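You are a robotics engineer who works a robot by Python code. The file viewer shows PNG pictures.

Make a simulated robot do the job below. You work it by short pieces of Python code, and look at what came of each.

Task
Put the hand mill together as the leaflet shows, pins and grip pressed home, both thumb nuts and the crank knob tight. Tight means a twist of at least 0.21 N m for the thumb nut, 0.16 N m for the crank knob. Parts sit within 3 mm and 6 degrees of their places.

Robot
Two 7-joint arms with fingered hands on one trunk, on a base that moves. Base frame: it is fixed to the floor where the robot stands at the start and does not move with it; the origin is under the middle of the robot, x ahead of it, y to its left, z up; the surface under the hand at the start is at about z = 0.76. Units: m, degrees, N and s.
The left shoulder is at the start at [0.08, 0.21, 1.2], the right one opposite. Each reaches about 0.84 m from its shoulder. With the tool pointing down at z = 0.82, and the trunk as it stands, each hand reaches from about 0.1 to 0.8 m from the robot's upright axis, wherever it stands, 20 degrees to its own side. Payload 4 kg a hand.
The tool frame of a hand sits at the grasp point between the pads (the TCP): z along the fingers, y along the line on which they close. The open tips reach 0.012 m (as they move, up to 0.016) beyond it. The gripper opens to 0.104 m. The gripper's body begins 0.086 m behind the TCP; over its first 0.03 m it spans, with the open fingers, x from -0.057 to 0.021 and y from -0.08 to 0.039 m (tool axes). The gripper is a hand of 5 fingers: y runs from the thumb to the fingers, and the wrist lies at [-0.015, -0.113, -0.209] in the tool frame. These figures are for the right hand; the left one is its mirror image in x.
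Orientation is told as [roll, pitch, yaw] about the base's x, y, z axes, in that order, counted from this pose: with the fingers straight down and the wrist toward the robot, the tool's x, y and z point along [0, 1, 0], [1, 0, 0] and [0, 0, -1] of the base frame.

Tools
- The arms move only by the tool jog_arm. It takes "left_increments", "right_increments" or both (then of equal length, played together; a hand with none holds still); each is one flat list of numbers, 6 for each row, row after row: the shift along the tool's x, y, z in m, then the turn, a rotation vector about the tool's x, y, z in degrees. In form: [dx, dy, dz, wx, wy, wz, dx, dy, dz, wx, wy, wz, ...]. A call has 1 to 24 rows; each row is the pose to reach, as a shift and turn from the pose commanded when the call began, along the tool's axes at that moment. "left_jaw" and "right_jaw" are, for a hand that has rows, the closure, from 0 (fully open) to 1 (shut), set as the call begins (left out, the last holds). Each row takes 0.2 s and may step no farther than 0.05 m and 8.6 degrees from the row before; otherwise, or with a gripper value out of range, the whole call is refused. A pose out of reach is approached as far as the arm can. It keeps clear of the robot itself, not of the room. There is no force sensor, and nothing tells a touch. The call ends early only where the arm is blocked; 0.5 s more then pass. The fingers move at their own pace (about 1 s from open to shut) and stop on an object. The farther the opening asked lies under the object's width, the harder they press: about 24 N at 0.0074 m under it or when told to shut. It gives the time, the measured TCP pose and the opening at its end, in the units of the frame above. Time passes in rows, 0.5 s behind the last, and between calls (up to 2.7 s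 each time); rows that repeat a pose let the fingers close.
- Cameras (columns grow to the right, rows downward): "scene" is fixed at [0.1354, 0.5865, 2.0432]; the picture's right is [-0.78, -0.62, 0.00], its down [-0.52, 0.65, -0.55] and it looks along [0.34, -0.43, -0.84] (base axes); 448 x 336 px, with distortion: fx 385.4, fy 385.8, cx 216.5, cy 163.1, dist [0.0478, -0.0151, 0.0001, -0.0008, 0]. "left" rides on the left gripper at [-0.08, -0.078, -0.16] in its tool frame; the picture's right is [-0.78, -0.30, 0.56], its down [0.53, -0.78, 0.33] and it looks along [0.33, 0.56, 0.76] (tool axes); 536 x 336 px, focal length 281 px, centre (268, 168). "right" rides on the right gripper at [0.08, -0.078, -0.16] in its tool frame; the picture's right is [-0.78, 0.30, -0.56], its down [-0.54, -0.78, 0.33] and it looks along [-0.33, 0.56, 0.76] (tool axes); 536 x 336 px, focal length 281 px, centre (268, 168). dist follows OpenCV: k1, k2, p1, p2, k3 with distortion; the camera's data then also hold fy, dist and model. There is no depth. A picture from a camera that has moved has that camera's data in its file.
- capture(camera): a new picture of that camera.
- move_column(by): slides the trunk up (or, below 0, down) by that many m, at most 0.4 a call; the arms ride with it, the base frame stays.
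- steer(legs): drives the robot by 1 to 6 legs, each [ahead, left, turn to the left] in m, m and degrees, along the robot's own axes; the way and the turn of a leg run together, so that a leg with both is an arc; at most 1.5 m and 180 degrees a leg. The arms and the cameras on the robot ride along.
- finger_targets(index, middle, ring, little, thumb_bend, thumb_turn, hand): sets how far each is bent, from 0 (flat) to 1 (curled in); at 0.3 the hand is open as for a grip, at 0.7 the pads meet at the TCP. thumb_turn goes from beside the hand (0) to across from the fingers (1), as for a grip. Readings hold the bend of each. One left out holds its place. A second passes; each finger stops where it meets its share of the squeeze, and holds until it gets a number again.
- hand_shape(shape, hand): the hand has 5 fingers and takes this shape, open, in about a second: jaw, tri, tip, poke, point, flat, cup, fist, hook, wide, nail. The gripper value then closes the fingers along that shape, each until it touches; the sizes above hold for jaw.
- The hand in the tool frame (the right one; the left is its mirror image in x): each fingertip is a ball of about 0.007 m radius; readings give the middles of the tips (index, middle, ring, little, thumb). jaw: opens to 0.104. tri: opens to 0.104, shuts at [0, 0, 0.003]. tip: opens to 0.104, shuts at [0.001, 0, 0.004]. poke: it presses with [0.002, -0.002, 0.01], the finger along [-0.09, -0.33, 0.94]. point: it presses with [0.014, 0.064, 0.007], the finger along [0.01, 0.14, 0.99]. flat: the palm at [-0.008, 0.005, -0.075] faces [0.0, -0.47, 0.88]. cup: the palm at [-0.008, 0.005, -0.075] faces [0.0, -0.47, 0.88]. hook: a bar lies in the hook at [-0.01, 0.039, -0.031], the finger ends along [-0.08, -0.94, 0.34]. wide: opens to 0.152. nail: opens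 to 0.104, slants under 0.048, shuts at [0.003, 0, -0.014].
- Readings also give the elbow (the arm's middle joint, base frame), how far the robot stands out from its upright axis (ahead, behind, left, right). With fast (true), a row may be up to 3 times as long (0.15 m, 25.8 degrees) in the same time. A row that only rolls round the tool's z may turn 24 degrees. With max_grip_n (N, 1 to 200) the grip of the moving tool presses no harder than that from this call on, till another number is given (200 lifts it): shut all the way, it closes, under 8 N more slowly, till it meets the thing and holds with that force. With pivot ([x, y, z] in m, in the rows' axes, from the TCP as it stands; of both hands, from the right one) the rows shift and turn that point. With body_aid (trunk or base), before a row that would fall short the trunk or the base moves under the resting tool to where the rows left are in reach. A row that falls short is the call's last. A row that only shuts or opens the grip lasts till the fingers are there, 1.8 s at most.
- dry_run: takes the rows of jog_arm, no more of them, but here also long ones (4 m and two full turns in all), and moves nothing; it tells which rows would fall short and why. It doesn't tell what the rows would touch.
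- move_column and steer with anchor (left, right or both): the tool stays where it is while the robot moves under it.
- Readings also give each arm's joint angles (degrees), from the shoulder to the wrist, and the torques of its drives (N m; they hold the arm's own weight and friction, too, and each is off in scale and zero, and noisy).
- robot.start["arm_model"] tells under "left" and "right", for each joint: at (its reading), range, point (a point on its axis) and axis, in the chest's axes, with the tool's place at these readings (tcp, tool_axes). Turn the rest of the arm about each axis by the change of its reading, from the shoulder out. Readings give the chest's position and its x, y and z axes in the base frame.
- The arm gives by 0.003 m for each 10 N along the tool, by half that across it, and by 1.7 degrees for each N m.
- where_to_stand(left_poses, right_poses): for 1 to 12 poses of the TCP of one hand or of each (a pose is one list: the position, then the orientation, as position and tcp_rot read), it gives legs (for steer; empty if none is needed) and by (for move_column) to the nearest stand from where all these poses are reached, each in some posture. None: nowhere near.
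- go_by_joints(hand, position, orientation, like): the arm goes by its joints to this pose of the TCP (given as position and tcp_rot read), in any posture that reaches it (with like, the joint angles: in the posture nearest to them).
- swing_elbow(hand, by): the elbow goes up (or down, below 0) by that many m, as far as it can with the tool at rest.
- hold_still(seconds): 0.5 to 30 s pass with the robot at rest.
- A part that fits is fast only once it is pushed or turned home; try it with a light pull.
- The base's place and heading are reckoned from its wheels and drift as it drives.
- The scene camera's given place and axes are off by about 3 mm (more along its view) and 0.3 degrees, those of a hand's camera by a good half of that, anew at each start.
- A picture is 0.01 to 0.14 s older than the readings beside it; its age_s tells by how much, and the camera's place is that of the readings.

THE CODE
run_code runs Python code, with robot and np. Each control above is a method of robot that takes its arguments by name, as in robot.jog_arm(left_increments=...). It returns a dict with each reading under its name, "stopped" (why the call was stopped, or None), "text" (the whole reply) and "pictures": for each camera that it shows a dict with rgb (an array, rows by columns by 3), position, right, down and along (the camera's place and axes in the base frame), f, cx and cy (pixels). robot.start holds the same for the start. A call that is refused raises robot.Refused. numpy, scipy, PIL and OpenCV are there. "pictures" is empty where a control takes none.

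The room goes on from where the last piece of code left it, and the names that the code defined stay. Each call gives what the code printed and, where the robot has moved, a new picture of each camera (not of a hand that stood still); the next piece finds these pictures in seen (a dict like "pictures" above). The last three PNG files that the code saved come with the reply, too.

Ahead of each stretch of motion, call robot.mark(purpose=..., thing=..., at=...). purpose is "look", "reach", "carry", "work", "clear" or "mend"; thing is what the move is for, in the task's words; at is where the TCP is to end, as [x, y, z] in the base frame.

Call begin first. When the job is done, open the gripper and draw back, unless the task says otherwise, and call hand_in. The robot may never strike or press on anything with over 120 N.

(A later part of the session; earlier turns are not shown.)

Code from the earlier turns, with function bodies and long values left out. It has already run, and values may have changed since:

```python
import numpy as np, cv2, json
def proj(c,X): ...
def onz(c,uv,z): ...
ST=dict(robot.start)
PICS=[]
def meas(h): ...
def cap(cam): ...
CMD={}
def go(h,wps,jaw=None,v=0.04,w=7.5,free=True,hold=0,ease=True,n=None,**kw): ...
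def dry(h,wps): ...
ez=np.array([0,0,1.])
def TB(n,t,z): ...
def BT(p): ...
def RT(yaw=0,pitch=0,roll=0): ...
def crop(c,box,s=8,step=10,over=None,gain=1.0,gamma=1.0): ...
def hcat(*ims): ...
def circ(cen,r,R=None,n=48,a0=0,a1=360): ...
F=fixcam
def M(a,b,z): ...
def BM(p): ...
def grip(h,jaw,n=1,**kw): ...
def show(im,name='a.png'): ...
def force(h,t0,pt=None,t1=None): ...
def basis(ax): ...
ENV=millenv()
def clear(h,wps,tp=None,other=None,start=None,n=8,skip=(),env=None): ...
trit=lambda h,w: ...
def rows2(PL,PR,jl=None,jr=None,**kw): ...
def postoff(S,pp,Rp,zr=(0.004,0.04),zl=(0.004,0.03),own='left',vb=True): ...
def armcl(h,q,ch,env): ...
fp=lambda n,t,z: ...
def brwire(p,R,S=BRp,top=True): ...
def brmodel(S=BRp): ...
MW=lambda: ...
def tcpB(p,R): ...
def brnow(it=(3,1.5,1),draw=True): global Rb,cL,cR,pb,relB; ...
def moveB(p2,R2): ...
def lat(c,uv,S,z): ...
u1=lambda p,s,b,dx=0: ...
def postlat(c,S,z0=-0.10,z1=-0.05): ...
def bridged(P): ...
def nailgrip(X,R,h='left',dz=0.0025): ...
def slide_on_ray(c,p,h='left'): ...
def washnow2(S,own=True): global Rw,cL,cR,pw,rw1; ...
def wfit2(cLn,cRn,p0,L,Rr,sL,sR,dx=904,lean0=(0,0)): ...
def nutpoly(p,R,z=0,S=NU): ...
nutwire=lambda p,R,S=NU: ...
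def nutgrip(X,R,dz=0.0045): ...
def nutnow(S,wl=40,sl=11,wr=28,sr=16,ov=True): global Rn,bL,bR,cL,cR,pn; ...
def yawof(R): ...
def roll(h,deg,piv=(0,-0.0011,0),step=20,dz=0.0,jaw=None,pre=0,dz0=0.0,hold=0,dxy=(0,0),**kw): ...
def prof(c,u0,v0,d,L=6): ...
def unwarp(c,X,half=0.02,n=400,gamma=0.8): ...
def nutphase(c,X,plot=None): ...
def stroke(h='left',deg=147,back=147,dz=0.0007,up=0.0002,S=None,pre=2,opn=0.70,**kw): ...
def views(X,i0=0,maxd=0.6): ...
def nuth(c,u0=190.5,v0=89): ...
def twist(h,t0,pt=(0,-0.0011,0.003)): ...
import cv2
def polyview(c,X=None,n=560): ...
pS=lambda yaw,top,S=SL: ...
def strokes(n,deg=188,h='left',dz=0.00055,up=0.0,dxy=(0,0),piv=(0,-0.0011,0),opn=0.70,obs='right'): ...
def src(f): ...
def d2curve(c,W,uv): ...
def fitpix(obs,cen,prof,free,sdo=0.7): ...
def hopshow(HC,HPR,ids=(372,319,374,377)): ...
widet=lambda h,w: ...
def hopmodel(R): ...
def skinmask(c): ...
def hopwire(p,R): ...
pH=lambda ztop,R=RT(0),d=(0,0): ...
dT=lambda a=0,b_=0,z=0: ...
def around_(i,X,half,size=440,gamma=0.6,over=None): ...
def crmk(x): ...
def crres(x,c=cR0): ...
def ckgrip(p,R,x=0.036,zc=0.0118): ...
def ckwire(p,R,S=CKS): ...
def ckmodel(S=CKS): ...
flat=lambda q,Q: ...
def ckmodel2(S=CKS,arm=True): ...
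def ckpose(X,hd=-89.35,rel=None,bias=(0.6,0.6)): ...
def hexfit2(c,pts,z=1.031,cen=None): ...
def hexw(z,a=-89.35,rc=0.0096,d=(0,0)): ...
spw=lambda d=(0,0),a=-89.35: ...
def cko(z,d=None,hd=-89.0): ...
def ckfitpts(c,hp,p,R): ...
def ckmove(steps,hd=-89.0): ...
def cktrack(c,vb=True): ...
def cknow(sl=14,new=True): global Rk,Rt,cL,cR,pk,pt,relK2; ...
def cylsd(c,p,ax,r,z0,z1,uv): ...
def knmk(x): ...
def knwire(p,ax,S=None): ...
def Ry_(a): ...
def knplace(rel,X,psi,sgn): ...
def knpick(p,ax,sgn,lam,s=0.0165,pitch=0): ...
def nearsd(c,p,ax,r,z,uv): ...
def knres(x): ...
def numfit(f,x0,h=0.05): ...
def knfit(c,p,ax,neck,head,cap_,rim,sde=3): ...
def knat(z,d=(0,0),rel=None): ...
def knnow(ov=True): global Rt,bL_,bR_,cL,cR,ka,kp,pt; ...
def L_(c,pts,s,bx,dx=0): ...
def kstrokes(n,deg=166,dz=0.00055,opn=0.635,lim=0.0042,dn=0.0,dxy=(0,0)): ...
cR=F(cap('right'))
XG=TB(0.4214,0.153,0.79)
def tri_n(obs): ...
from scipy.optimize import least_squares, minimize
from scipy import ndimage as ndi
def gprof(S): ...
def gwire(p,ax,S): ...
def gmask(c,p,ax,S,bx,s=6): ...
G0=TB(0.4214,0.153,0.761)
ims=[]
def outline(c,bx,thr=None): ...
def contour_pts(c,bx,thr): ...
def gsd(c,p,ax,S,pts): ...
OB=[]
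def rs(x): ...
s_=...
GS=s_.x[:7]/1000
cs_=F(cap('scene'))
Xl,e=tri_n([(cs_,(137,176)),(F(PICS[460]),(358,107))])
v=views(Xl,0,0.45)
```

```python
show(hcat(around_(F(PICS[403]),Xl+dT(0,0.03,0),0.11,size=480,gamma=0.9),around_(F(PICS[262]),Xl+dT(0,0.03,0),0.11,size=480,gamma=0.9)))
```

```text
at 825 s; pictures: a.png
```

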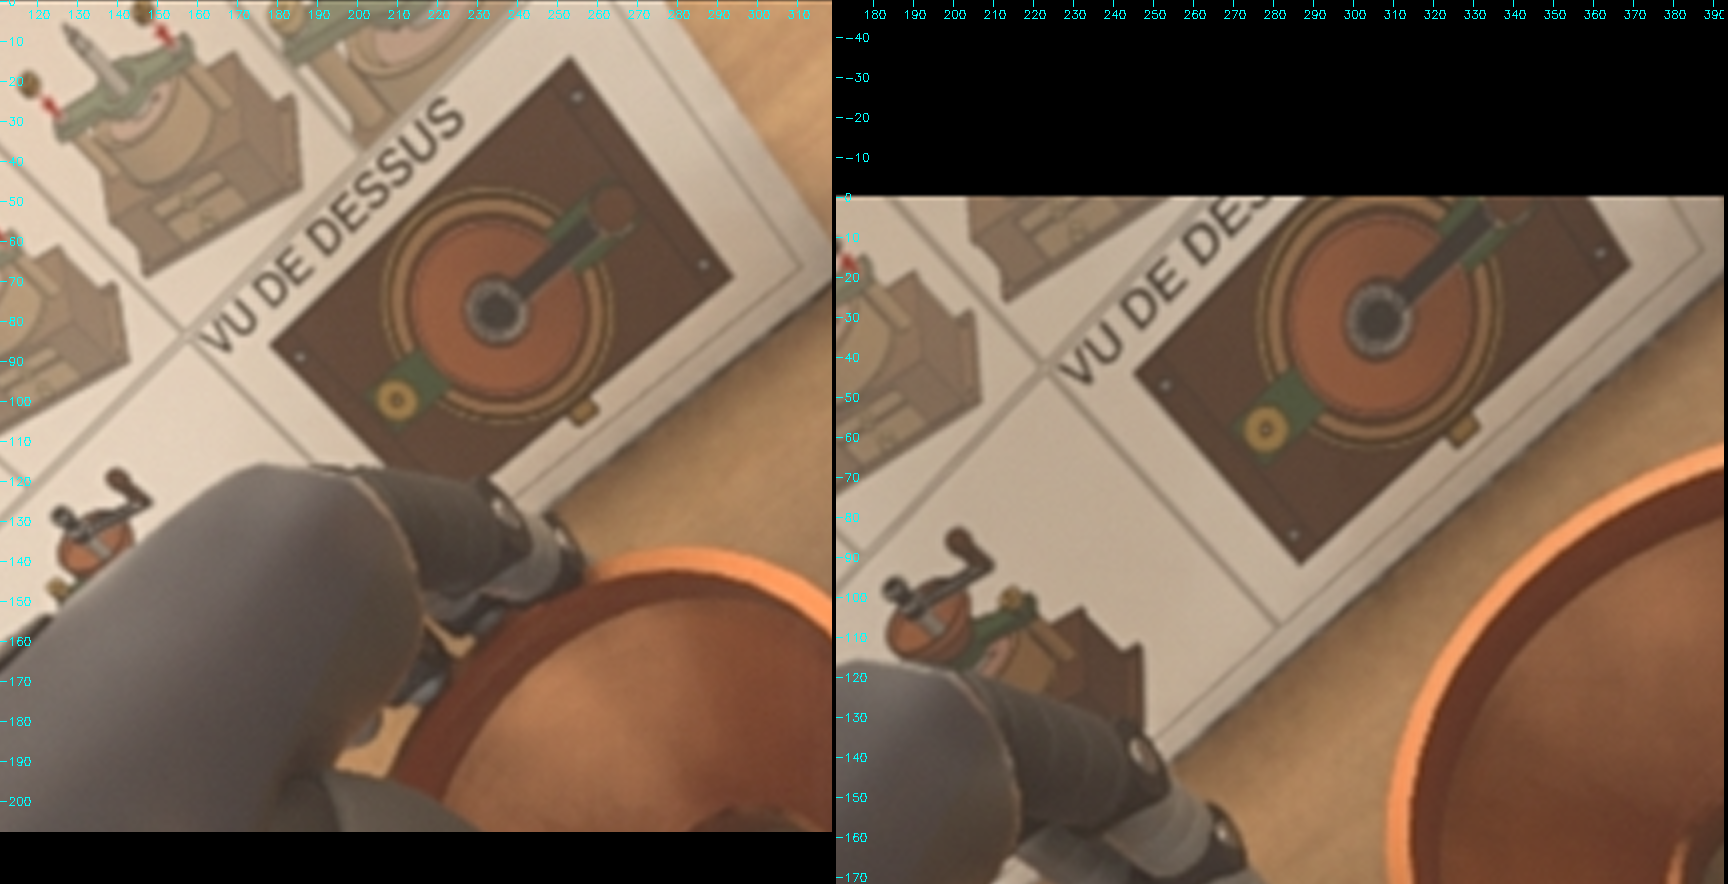

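```python
print(list(ENV.keys()))
GS=np.array([0.012,0.023,0.0156,0.033,0.034,0.013,0.0455]);G0=TB(0.420,0.1514,0.761)
Rg=RT(-45,0)
def gpose(foot,R,hz=0.0405): return foot+ez*hz+R@np.array([0,0.0011,0]),R
p_now,R_now=CMD['left']
w1=[(p_now+ez*0.04,R_now,0.025),(M(-0.09,-0.04,1.09),RT(-58,0)),(TB(0.44,0.16,0.99),RT(-48,0)),(gpose(G0,Rg)[0]+ez*0.055,Rg)]
clear('left',[w[:2] for w in w1],tp=trit('left',0.044))
PG=M(0.0015,-0.1029,1.039)
w2=[gpose(G0,Rg),(gpose(G0,Rg)[0]+ez*0.1,Rg),(TB(0.47,0.14,1.06),Rg),(gpose(PG+ez*0.02,Rg)[0]+dT(-0.04,0,0.01),Rg),gpose(PG+ez*0.01,Rg),gpose(PG-ez*0.04,Rg)]
o=dry('left',[w[:2] for w in w1]+w2)
print(BM(cR['position']))
```

```text
['base', 'ring', 'spindle', 'studL', 'studR', 'knobs', 'pinF', 'table', 'block', 'grip', 'postL', 'knob', 'hopper', 'leaflet', 'pinN', 'blockS', 'crank', 'cpeg', 'half', 'bed', 'foot', 'runner', 'sleeve', 'tun', 'postR', 'bridge', 'hoA', 'hoB', 'stand', 'standB', 'standA', 'nutR', 'nutL', 'hub']
left {'knob': (5, np.float64(0.12), 51), 'spindle': (19, np.float64(0.12), 51), 'hub': (21, np.float64(0.12), 19), 'sleeve': (24, np.float64(0.12), 19), 'crank': (25, np.float64(0.12), 19)}
every row is in reach
left fingertips at the last pose, as now bent (base frame): [[0.642, -0.123, 1.036], [0.657, -0.109, 1.037], [0.663, -0.087, 1.106], [0.673, -0.08, 1.11], [0.622, -0.089, 1.038]]
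[-0.2006 -0.3581  1.077 ]
at 825 s; pictures: scene
```

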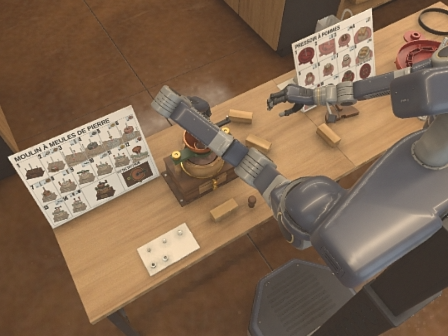

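```python
Rg=RT(-50,0)
robot.mark(purpose='clear',thing='crank knob',at=[float(x) for x in w1[0][0]])
grip('left',0.56,n=1,max_grip_n=14)
print(np.array(ST['left_fingertips'])[[0,1,4]].tolist())
w1=[(p_now+ez*0.04,R_now,0.025),(M(-0.09,-0.04,1.09),RT(-60,0)),(TB(0.44,0.16,0.99),RT(-53,0)),(gpose(G0,Rg)[0]+ez*0.05,Rg)]
robot.mark(purpose='reach',thing='grip',at=[float(x) for x in gpose(G0,Rg)[0]])
go('left',w1,jaw=0.56)
cL=F(cap('left'));cR=F(cap('right'))
ovg=gwire(G0,ez,GS)
show(hcat(around_(cL,XG,0.04,over=ovg),around_(cR,M(0,0,1.04),0.04,over=knwire(M(0.0002,0.001,1.032),ez))))
```

```text
left grip w 0.0475 bend [0.52, 0.52, 0.95, 0.96, 0.51, 1.0] err [ 1.8 -0.8 -1.4] t 827.6
[[-0.009   0.0301  0.0042]
 [ 0.0089  0.0302  0.0029]
 [ 0.0249 -0.0068 -0.0549]
 [ 0.0361 -0.0078 -0.0619]
 [-0.0001 -0.0311  0.0032]]
[[-0.009, 0.0301, 0.0042], [0.0089, 0.0302, 0.0029], [-0.0001, -0.0311, 0.0032]]
left T [0.4223 0.1515 0.8519] w 0.0475 err mm [1.6 0.9 0.4] deg [0.1 0.1 0.4] t 831.7
pic 488 left
pic 489 right
at 832 s; pictures: scene, left, a.png
```

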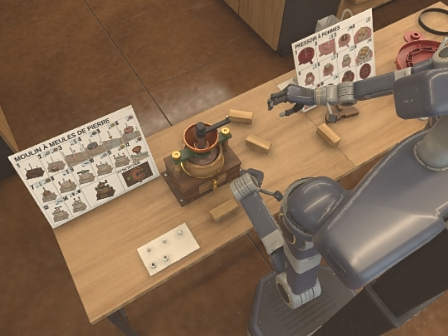

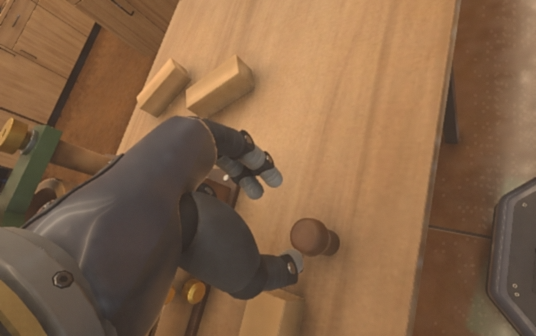

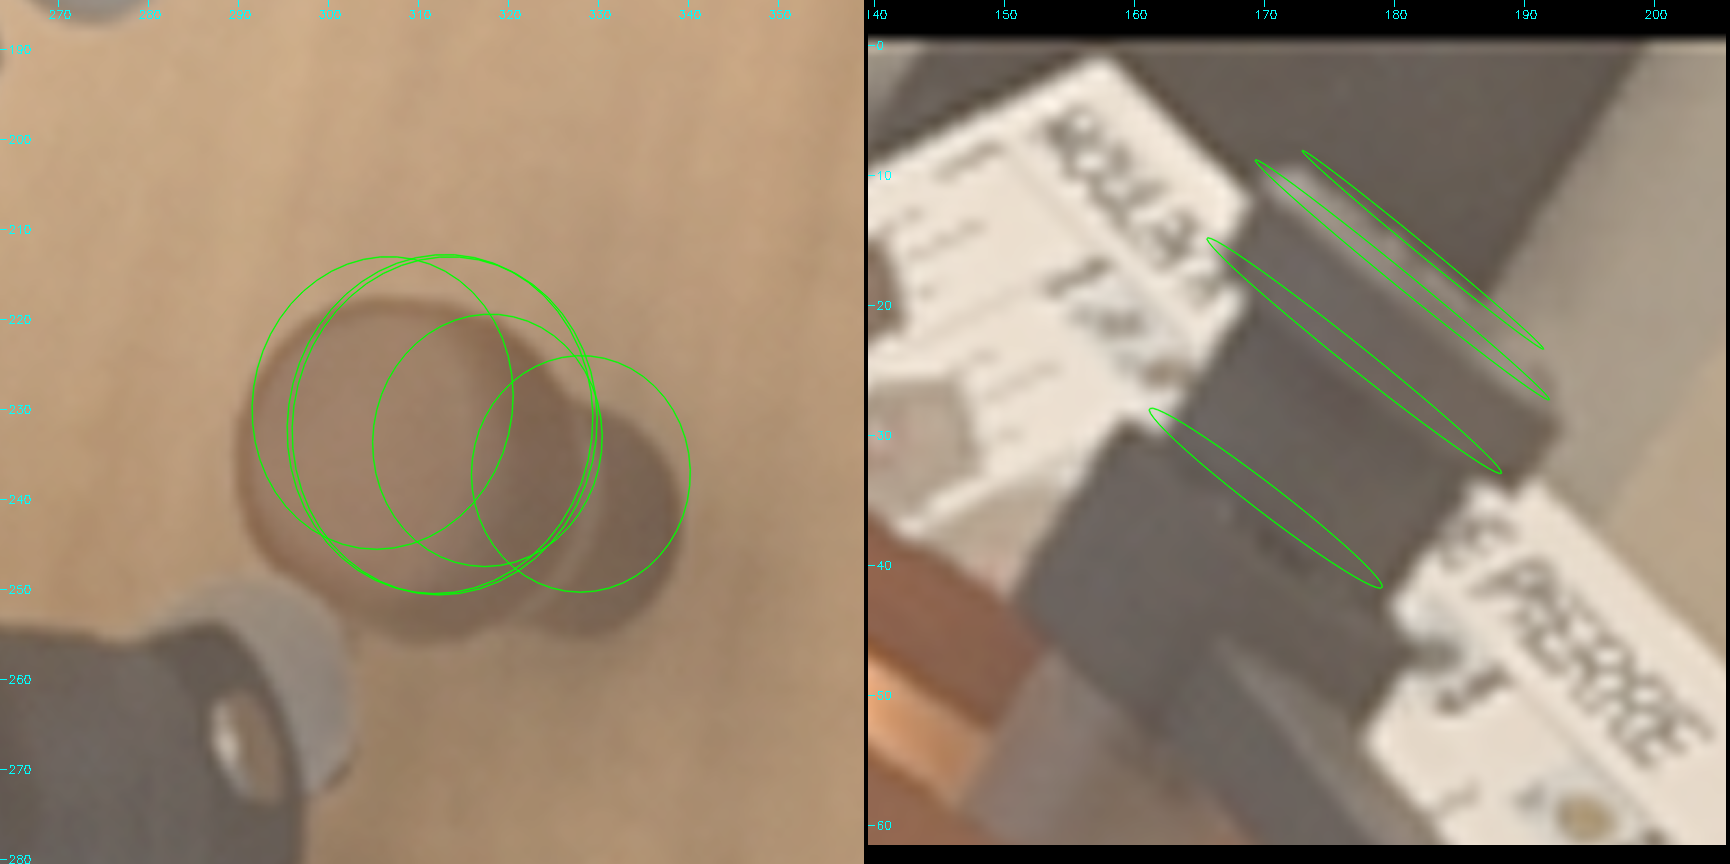

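```python
pcg=proj(cL,(G0+ez*0.033)[None])[0]
Q=onz(cL,pcg+np.array([-1.6,5.0]),0.794);G1=np.array([Q[0],Q[1],0.761]);print(BT(G1))
GS=np.array([0.0117,0.023,0.0157,0.033,0.034,0.013,0.0465])
show(around_(cL,XG,0.035,over=gwire(G1,ez,GS)))
print(BT(CMD['left'][0]),BT(meas('left')[0]))
```

```text
[0.4203 0.1557 0.761 ]
[0.4214 0.1508 0.8514] [0.4223 0.1515 0.8519]
at 832 s; pictures: a.png
```

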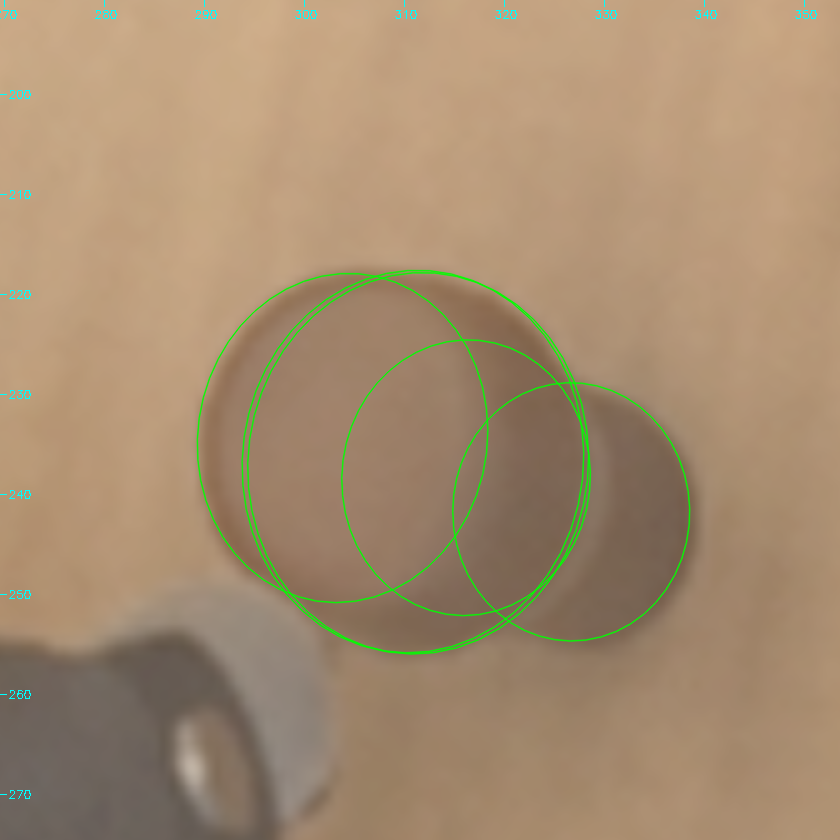

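```python
pgr,_=gpose(G1,Rg,hz=0.039)
robot.mark(purpose='reach',thing='grip',at=[float(x) for x in pgr])
go('left',[(pgr+ez*0.022,Rg,0.025),(pgr,Rg,0.015)],jaw=0.60)
cL=F(cap('left'))
show(around_(cL,XG,0.04,over=gwire(G1,ez,GS)))
pm,Rm=meas('left');print((Rm.T@(G1+ez*0.0355-pm)*1000).round(1))
```

```text
left T [0.4225 0.1543 0.7994] w 0.0418 err mm [ 1.4 -0.6 -0.6] deg [0.1 0.1 0.4] t 832.8
pic 490 left
[-0.7 -2.5  2.9]
at 833 s; pictures: scene, left, a.png
```

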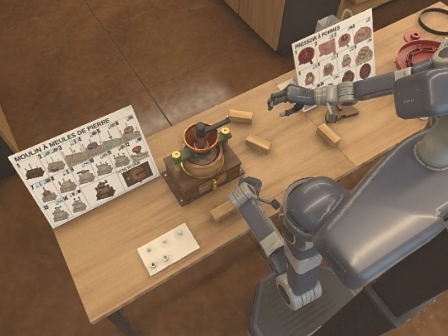

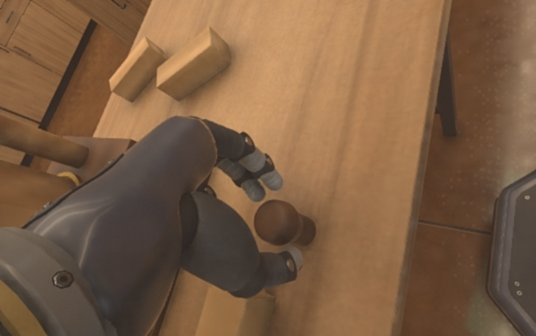

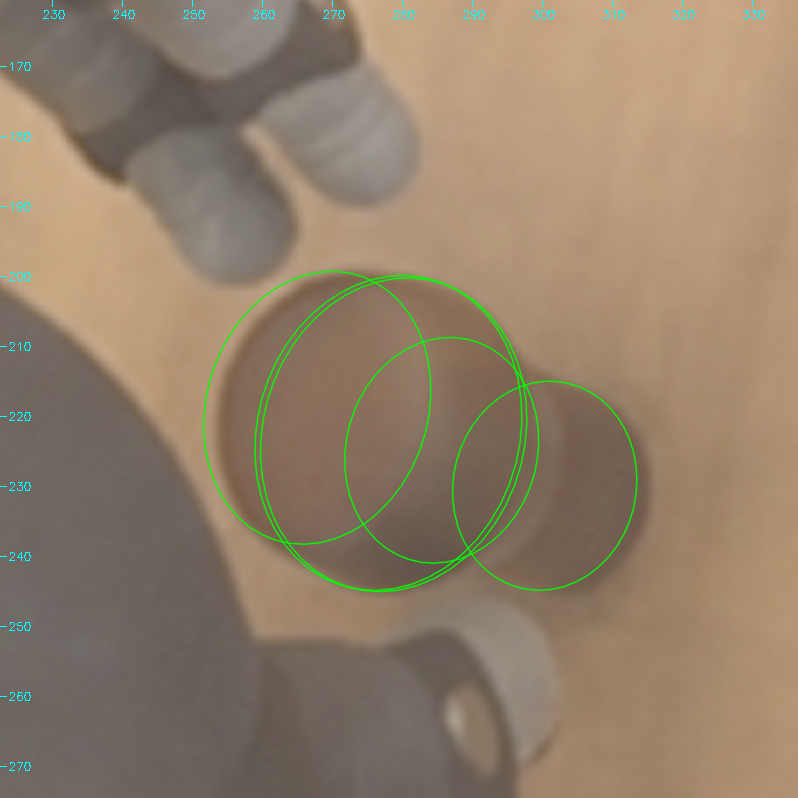

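```python
pcg=proj(cL,(G1+ez*0.033)[None])[0]
Q=onz(cL,pcg+np.array([1.7,-0.1]),0.794);G2=np.array([Q[0],Q[1],0.761]);pm,Rm=meas('left');off=Rm.T@(G2+ez*0.0355-pm);print((off*1000).round(1))
sh_=Rm@np.array([off[0],off[1]+0.0013,0])
go('left',[(CMD['left'][0]+sh_,Rg)],jaw=0.63)
grip('left',1,n=2,max_grip_n=14)
cL=F(cap('left'))
show(around_(cL,XG,0.04,over=gwire(G2,ez,GS)))
```

```text
[-2.  -3.1  2.9]
left T [0.4191 0.1538 0.799 ] w 0.0383 err mm [ 0.2 -0.9 -0.8] deg [0.1 0.1 0.4] t 833.5
left grip w 0.0247 bend [0.62, 0.61, 0.97, 0.98, 0.59, 1.0] err [-1.3 -0.7  0.5] t 834.8
[[-0.0079  0.0175  0.0041]
 [ 0.0092  0.0191  0.0035]
 [ 0.025  -0.0066 -0.0587]
 [ 0.036  -0.0079 -0.0656]
 [-0.0002 -0.0218  0.003 ]]
pic 491 left
at 835 s; pictures: scene, left, a.png
```

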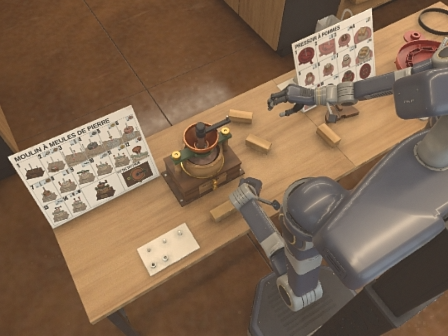

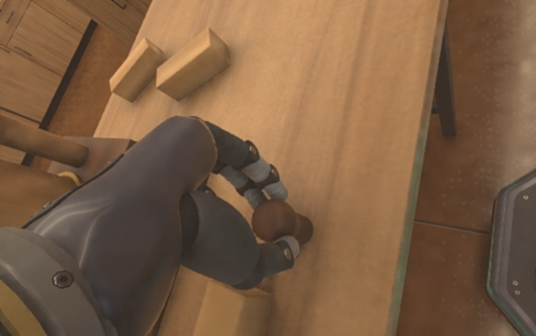

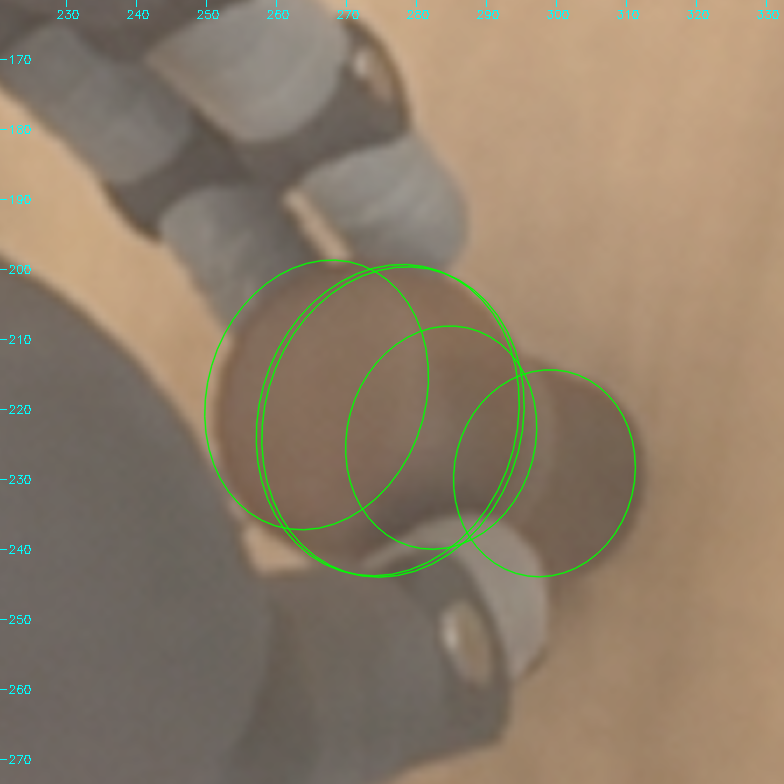

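```python
cG=cL
ph,_=gpose(PG+ez*0.014,Rg,hz=0.039)
robot.mark(purpose='carry',thing='grip',at=[float(x) for x in gpose(PG-ez*0.018,Rg,hz=0.039)[0]])
p0_=CMD['left'][0]
w3=[(p0_+ez*0.02,Rg,0.015),(p0_+dT(0.005,0,0.12),Rg),(TB(0.48,0.145,1.05),Rg),(ph+dT(-0.05,0.003,0.014),Rg),(ph,Rg,0.02)]
go('left',w3)
cL=F(cap('left'));cR=F(cap('right'))
def gnow(): 
    pm,Rm=meas('left');return pm+Rm@GT,-Rm[:,2]
GT=np.array([-0.0008,-0.0013,0.039])
pf,af=gnow();pegw=[circ(PG+ez*z_,0.0038,basis(ez)) for z_ in (0,-0.018)]
show(hcat(around_(cL,PG+ez*0.02,0.04,over=gwire(pf,af,GS)+pegw),around_(cR,PG+ez*0.02,0.045,over=gwire(pf,af,GS)+pegw)))
print(ST['left_fingertips'],ST['left_joint angles'])
```

```text
left T [0.6314 0.1357 1.0927] w 0.0248 err mm [-0.7 -1.2  0.7] deg [ 0.   0.1 -0.3] t 838.2
pic 492 left
pic 493 right
[[-0.0092, 0.0173, 0.0031], [0.0077, 0.018, 0.0035], [0.0246, -0.004, -0.0648], [0.0368, -0.0049, -0.0703], [-0.0014, -0.0212, 0.0014]] [-5.7, 51.8, 2.8, 74.5, 24.1, -98.3, -37.3]
at 838 s; pictures: scene, left, a.png
```

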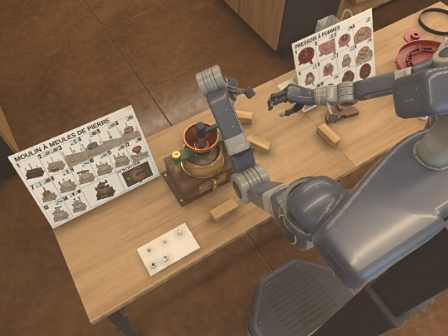

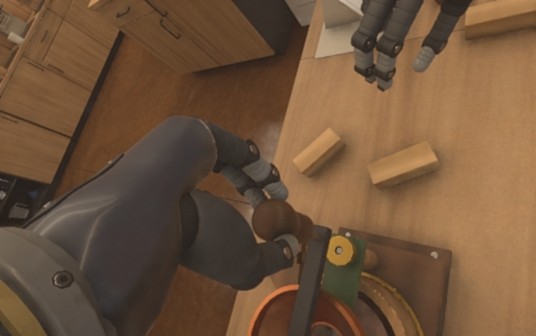

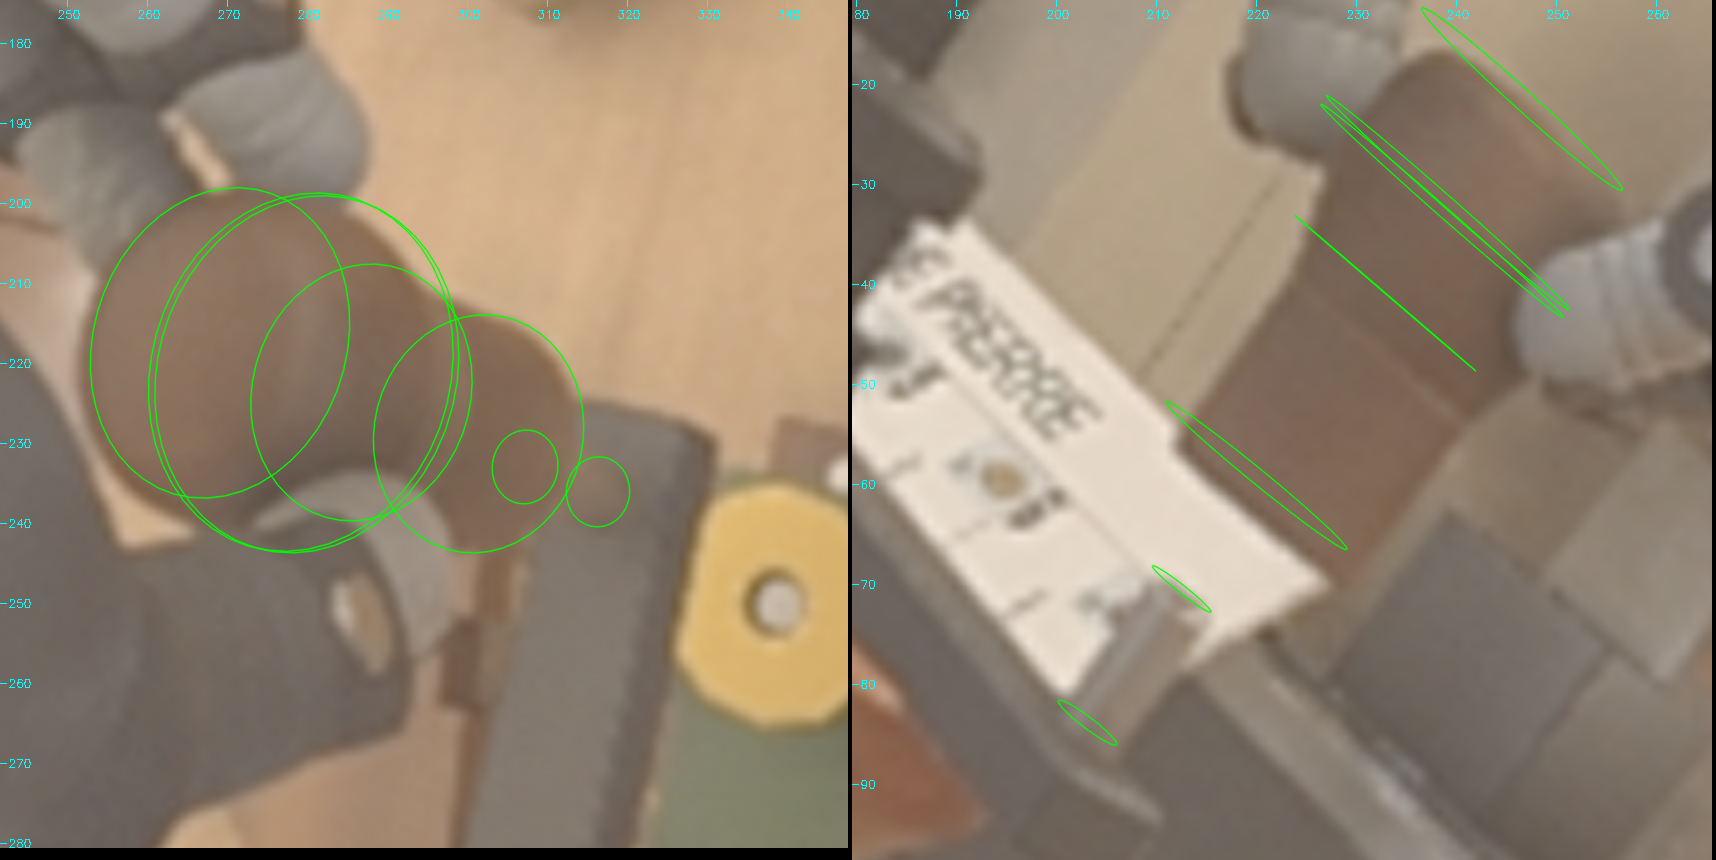

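```python
def stretch(im,lo=1,hi=99):
    a_,b_=np.percentile(im,[lo,hi]);return np.clip((im.astype(float)-a_)/(b_-a_)*255,0,255).astype(np.uint8)
c2=dict(cL);c2['rgb']=np.clip((cL['rgb'].astype(float)-25)*4,0,255).astype(np.uint8)
c3=dict(cR);c3['rgb']=np.clip((cR['rgb'].astype(float)-20)*1.6,0,255).astype(np.uint8)
show(hcat(crop(c2,(285,205,340,260),s=16,step=5),crop(cR,(192,10,268,95),s=11,step=5,gamma=0.7)))
src(lat)
```

```text
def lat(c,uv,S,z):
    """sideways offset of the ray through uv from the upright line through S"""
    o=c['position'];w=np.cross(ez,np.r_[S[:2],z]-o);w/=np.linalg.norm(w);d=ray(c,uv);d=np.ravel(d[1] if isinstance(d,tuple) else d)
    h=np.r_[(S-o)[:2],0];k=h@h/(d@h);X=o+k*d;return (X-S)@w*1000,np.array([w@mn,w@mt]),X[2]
at 838 s; pictures: a.png
```

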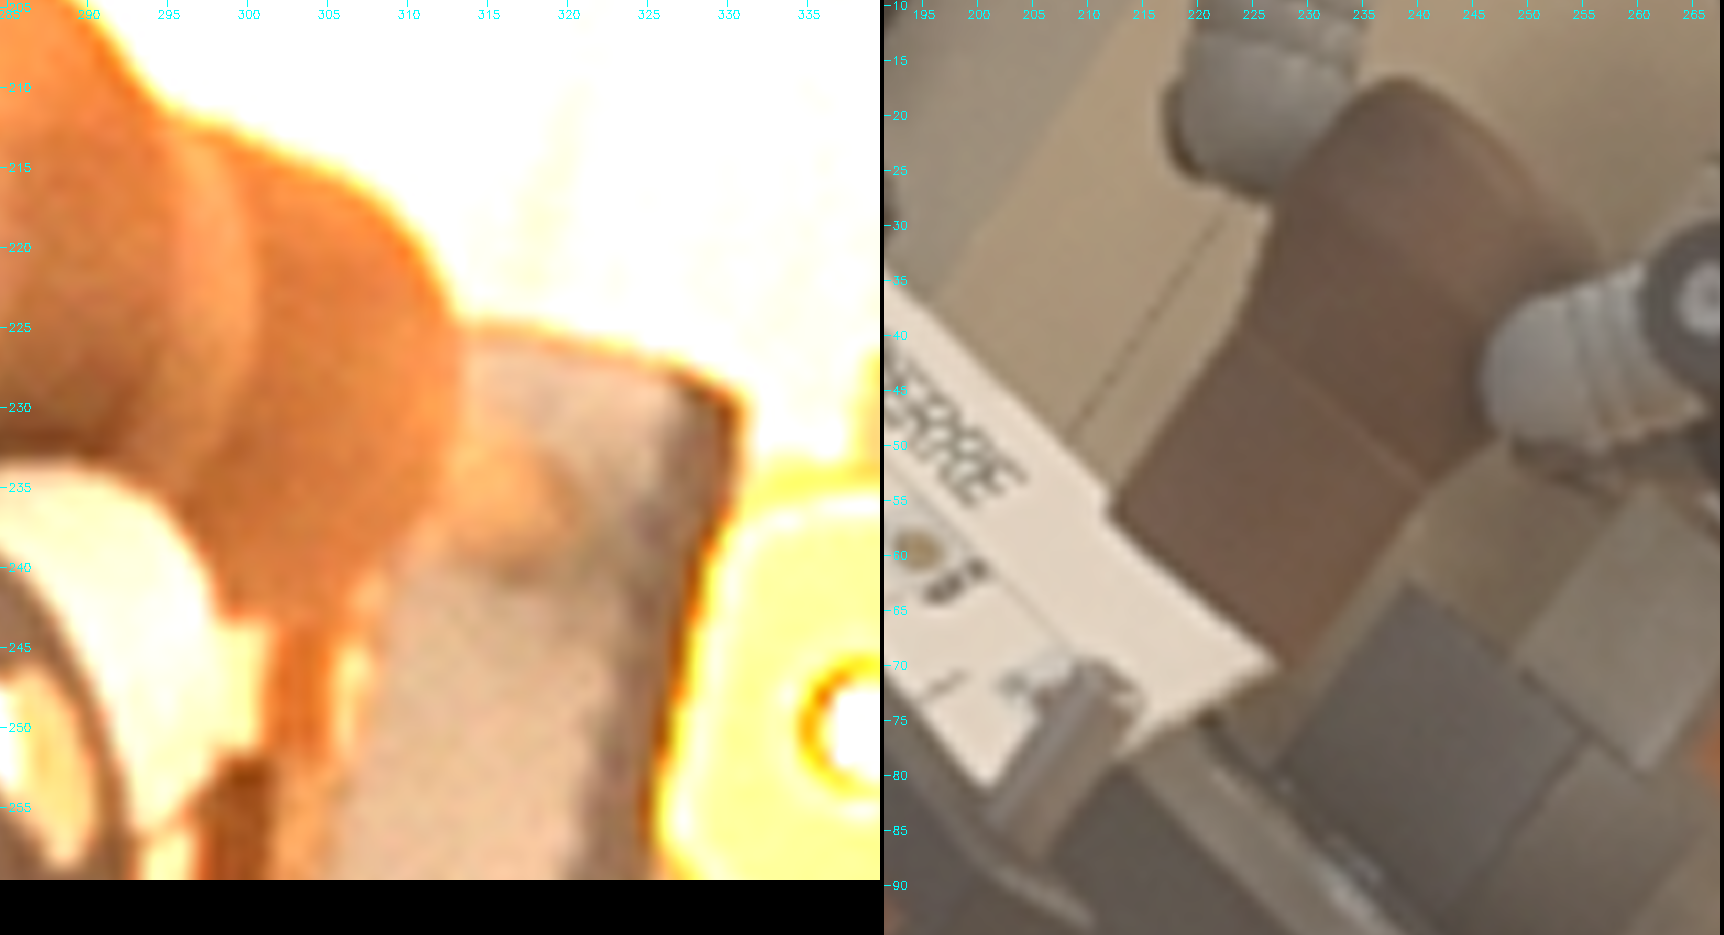

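```python
for nm,uv in (('peg tip',(212.2,71.0)),('peg mid',(209,75.6)),('peg low',(203.8,83.6)),('g foot',(220.25,63.5)),('g neck',(232.4,47.1)),('g top',(246.2,24.8))):
    print(nm,lat(cR,np.array(uv),PG,1.05))
for nm,uv,z_ in (('peg foot',(316.4,236.2),1.021),('g foot',(299.8,229.2),1.0515),('g bulge',(278.8,220.8),1.0845),('g top',(267.3,217.8),1.097)):
    print(nm,lat(cL,np.array(uv),PG,z_),BM(onz(cL,np.array(uv),z_)).round(4))
print(BM(PG),BM(pf))
```

```text
peg tip (np.float64(-0.11729777278231186), array([-0.7847,  0.6199]), np.float64(1.0383009958918257))
peg mid (np.float64(-0.14819138289230804), array([-0.7847,  0.6199]), np.float64(1.0321843211025397))
peg low (np.float64(-0.5139817888483535), array([-0.7847,  0.6199]), np.float64(1.0216446786435798))
g foot (np.float64(-2.4314425159767787), array([-0.7847,  0.6199]), np.float64(1.0500456594207463))
g neck (np.float64(-2.892573901242181), array([-0.7847,  0.6199]), np.float64(1.0715019404439665))
g top (np.float64(-1.3129925157493403), array([-0.7847,  0.6199]), np.float64(1.0977133164097257))
peg foot (np.float64(0.14893080683545906), array([0.0814, 0.9967]), np.float64(1.0205239564086914)) [ 0.0013 -0.1027  1.021 ]
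g foot (np.float64(-0.8572406518146835), array([0.0814, 0.9967]), np.float64(1.0525844742661188)) [ 0.002  -0.1038  1.0515]
g bulge (np.float64(-1.5778669464133837), array([0.0814, 0.9967]), np.float64(1.08497740220249)) [ 0.0017 -0.1045  1.0845]
g top (np.float64(-0.9083952572069436), array([0.0814, 0.9967]), np.float64(1.099304506967854)) [ 0.0031 -0.104   1.097 ]
[ 0.0015 -0.1029  1.039 ] [-0.0001 -0.1045  1.0537]
at 838 s; pictures: none, as the robot has not moved
```

```python
pA=CMD['left'][0].copy();mA=meas('left')[0]
go('left',[(pA+dT(-0.0019,0.0011,-0.008),Rg,0.005)])
cL=F(cap('left'));cR=F(cap('right'))
c2=dict(cL);c2['rgb']=np.clip((cL['rgb'].astype(float)-25)*3.2,0,255).astype(np.uint8)
show(hcat(crop(c2,(285,205,340,260),s=16,step=5,over=pegw),crop(cR,(192,35,248,95),s=15,step=5,gamma=0.7)))
print((BT(meas('left')[0]-mA)*1000).round(1),ST['left_joint torques']);TG0=np.array(ST['left_joint torques'])
```

```text
left T [0.6282 0.139  1.0853] w 0.0248 err mm [-1.8  1.3  1.2] deg [-0.1  0.1 -0.3] t 838.9
pic 494 left
pic 495 right
[-3.2  3.3 -7.4] [-0.58, 15.35, -0.27, 4.18, 0.63, 0.63, 0.0]
at 839 s; pictures: scene, left, a.png
```

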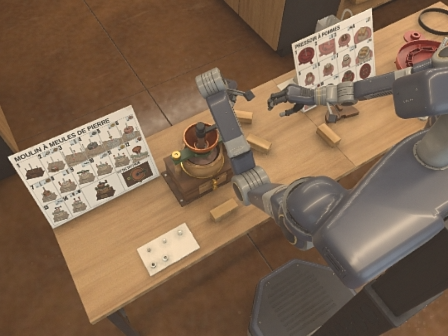

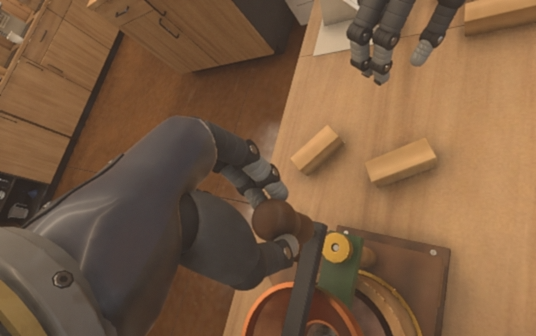

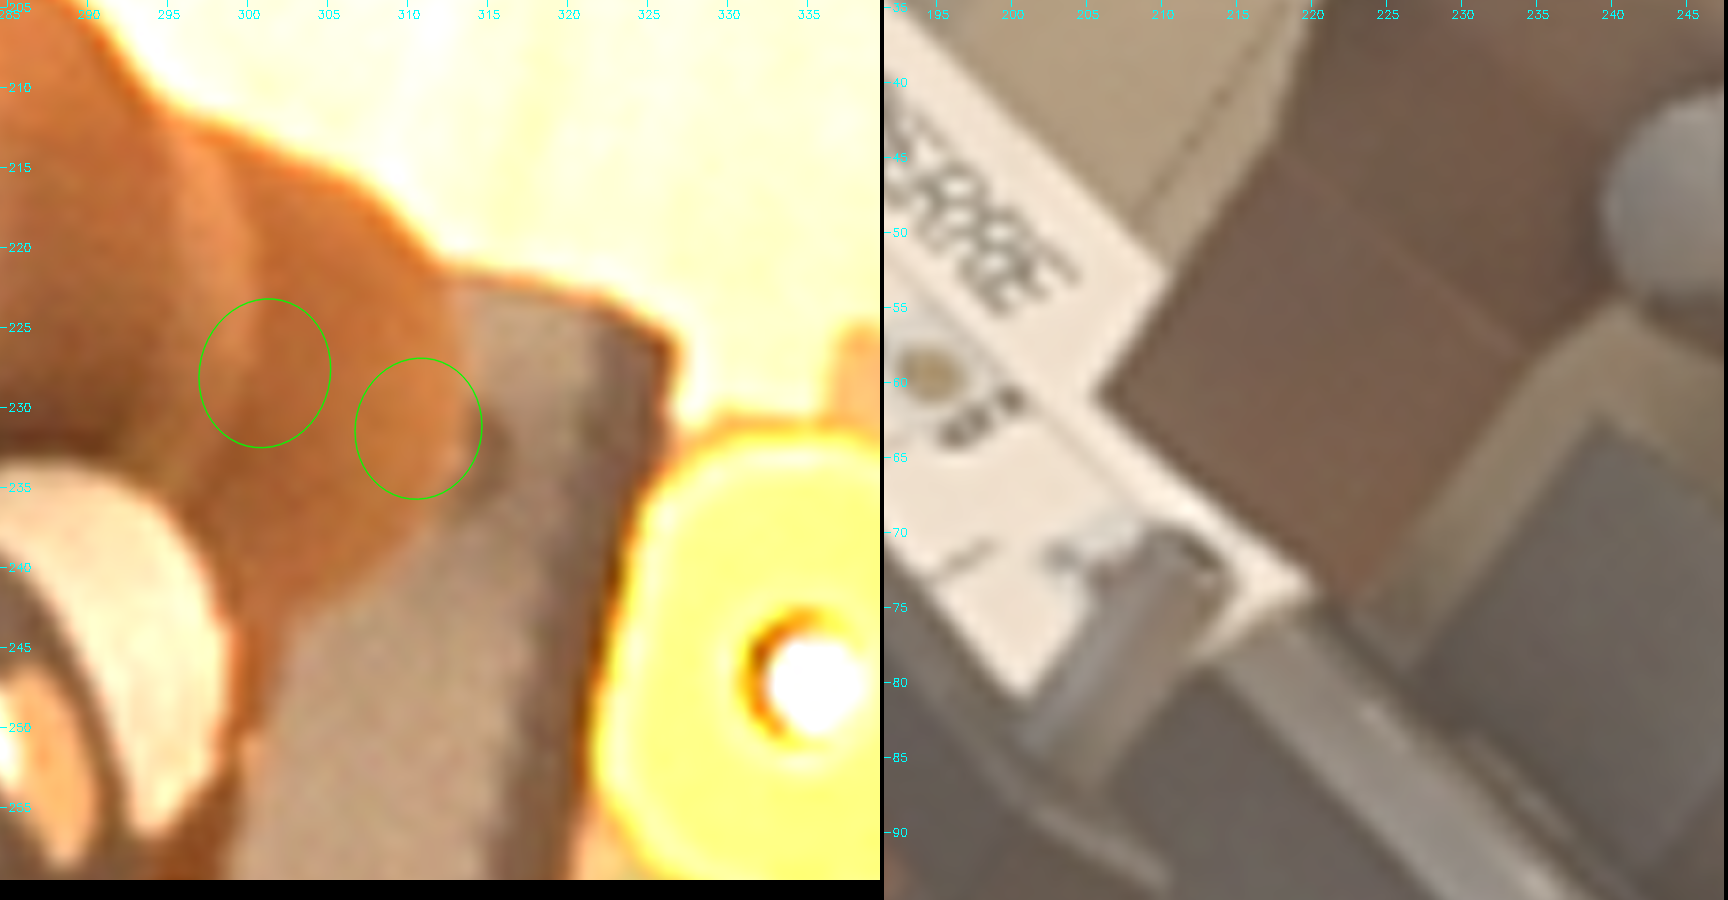

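```python
for nm,uv in (('peg tip',(212.1,71.6)),('peg mid',(209,75.6)),('g foot',(213.9,68.35)),('g neck',(226.0,51.6))):
    print(nm,lat(cR,np.array(uv),PG,1.05))
for nm,uv,z_ in (('peg foot',(312.3,232.5),1.021),('g foot',(299.8,229.0),1.0425)):
    print(nm,lat(cL,np.array(uv),PG,z_),BM(onz(cL,np.array(uv),z_)).round(4))
```

```text
peg tip (np.float64(-0.5493276651665817), array([-0.785 ,  0.6195]), np.float64(1.037649240311274))
peg mid (np.float64(-0.3091517277930838), array([-0.785 ,  0.6195]), np.float64(1.0321144296367193))
g foot (np.float64(-0.1406382925987704), array([-0.785 ,  0.6195]), np.float64(1.0416285589772742))
g neck (np.float64(-0.40257413488947913), array([-0.785 ,  0.6195]), np.float64(1.0635605286378484))
peg foot (np.float64(0.5132259182451605), array([0.1023, 0.9948]), np.float64(1.017270152604052)) [-0.0003 -0.1022  1.021 ]
g foot (np.float64(1.2414311502951652), array([0.1023, 0.9948]), np.float64(1.0402965397927737)) [ 0.0004 -0.1016  1.0425]
at 839 s; pictures: none, as the robot has not moved
```

```python
pB=CMD['left'][0].copy();mB=meas('left')[0]
go('left',[(pB+dT(-0.0002,-0.0006,-0.002),Rg,0.002),(pB+dT(-0.0002,-0.0006,-0.012),Rg,0.002)])
cL=F(cap('left'));cR=F(cap('right'))
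print((BT(meas('left')[0]-mB)*1000).round(1),ST['left_joint torques'],np.array(ST['left_fingertips'])[[0,1,4]].tolist());force('left',TG0)
show(hcat(crop(cL,(245,180,340,270),s=9,step=10,gamma=0.6),crop(cR,(185,20,260,100),s=11,step=5,gamma=0.7)))
```

```text
left T [0.6306 0.1372 1.073 ] w 0.0248 err mm [ 1.2 -0.2  0.6] deg [-0.1  0.1 -0.3] t 840.9
pic 496 left
pic 497 right
[  2.4  -1.9 -12.3] [-0.84, 15.51, 0.02, 4.11, 0.48, 0.59, 0.07] [[-0.0092, 0.0173, 0.0031], [0.0077, 0.018, 0.0035], [-0.0014, -0.0212, 0.0014]]
at 841 s; pictures: scene, left, a.png
```

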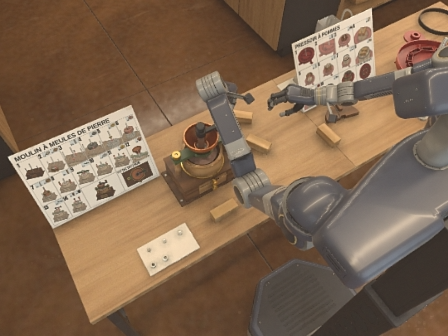

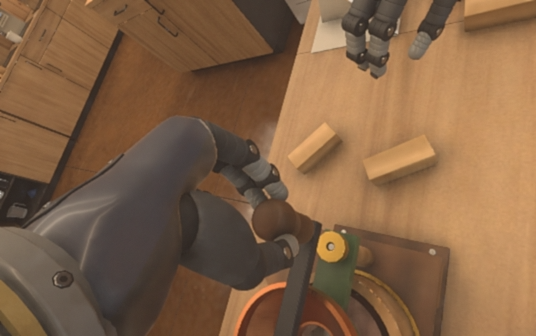

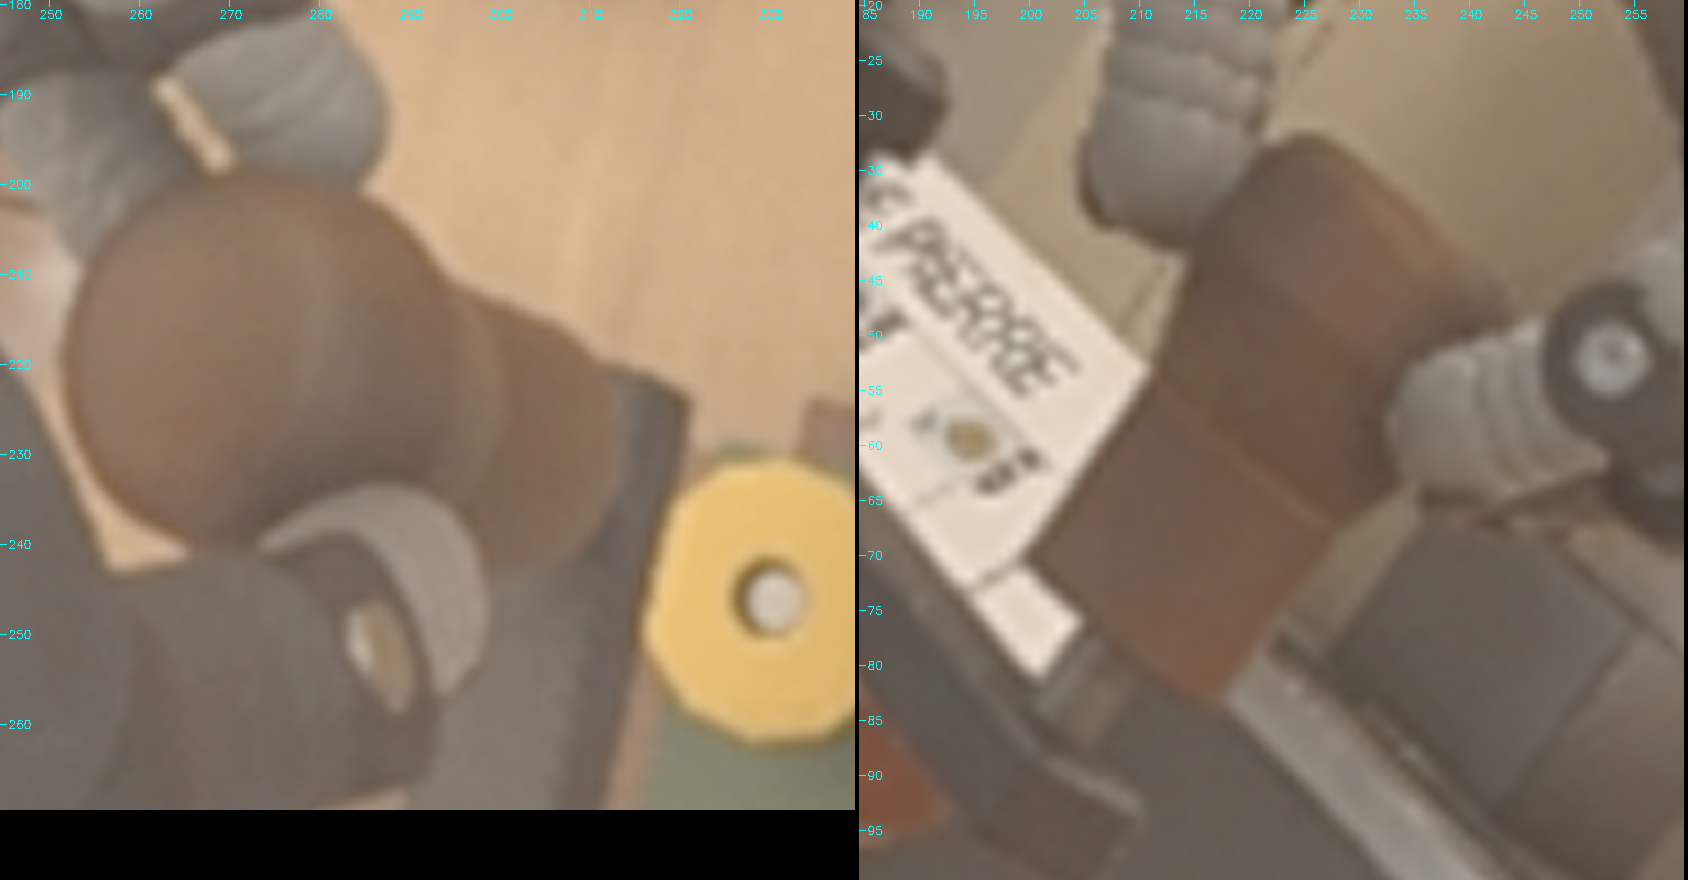

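```python
robot.mark(purpose='work',thing='grip',at=[float(x) for x in CMD['left'][0]-ez*0.009])
cR0=cR;pC=CMD['left'][0].copy();mC=meas('left')[0]
go('left',[(pC+dT(0,0,-0.016),Rg,0.003)],jaw=1,max_grip_n=24)
cL=F(cap('left'));cR=F(cap('right'))
print((BT(meas('left')[0]-mC)*1000).round(1),ST['left_joint torques'],np.array(ST['left_fingertips'])[[0,1,4]].tolist());print(force('left',TG0))
show(hcat(crop(cL,(245,180,340,270),s=9,step=10,gamma=0.6),crop(cR,(145,20,250,110),s=9,step=5,gamma=0.7)))
```

```text
left T [0.631  0.1355 1.0621] w 0.0194 err mm [ 1.4 -1.8  5.7] deg [-0.  -0.3 -0.3] t 842.7
pic 498 left
pic 499 right
[  0.4  -1.7 -10.9] [-0.43, 12.39, -0.14, 1.44, -0.3, 0.12, -0.07] [[-0.0092, 0.0173, 0.0031], [0.009, 0.0176, 0.0053], [-0.0023, -0.0197, 0.0017]]
(array([ 0.7,  1.2, -7.4]), array([ 0.5, -0.8, -0.3,  0.5,  0.1,  0. , -0. ]))
at 843 s; pictures: scene, left, a.png
```

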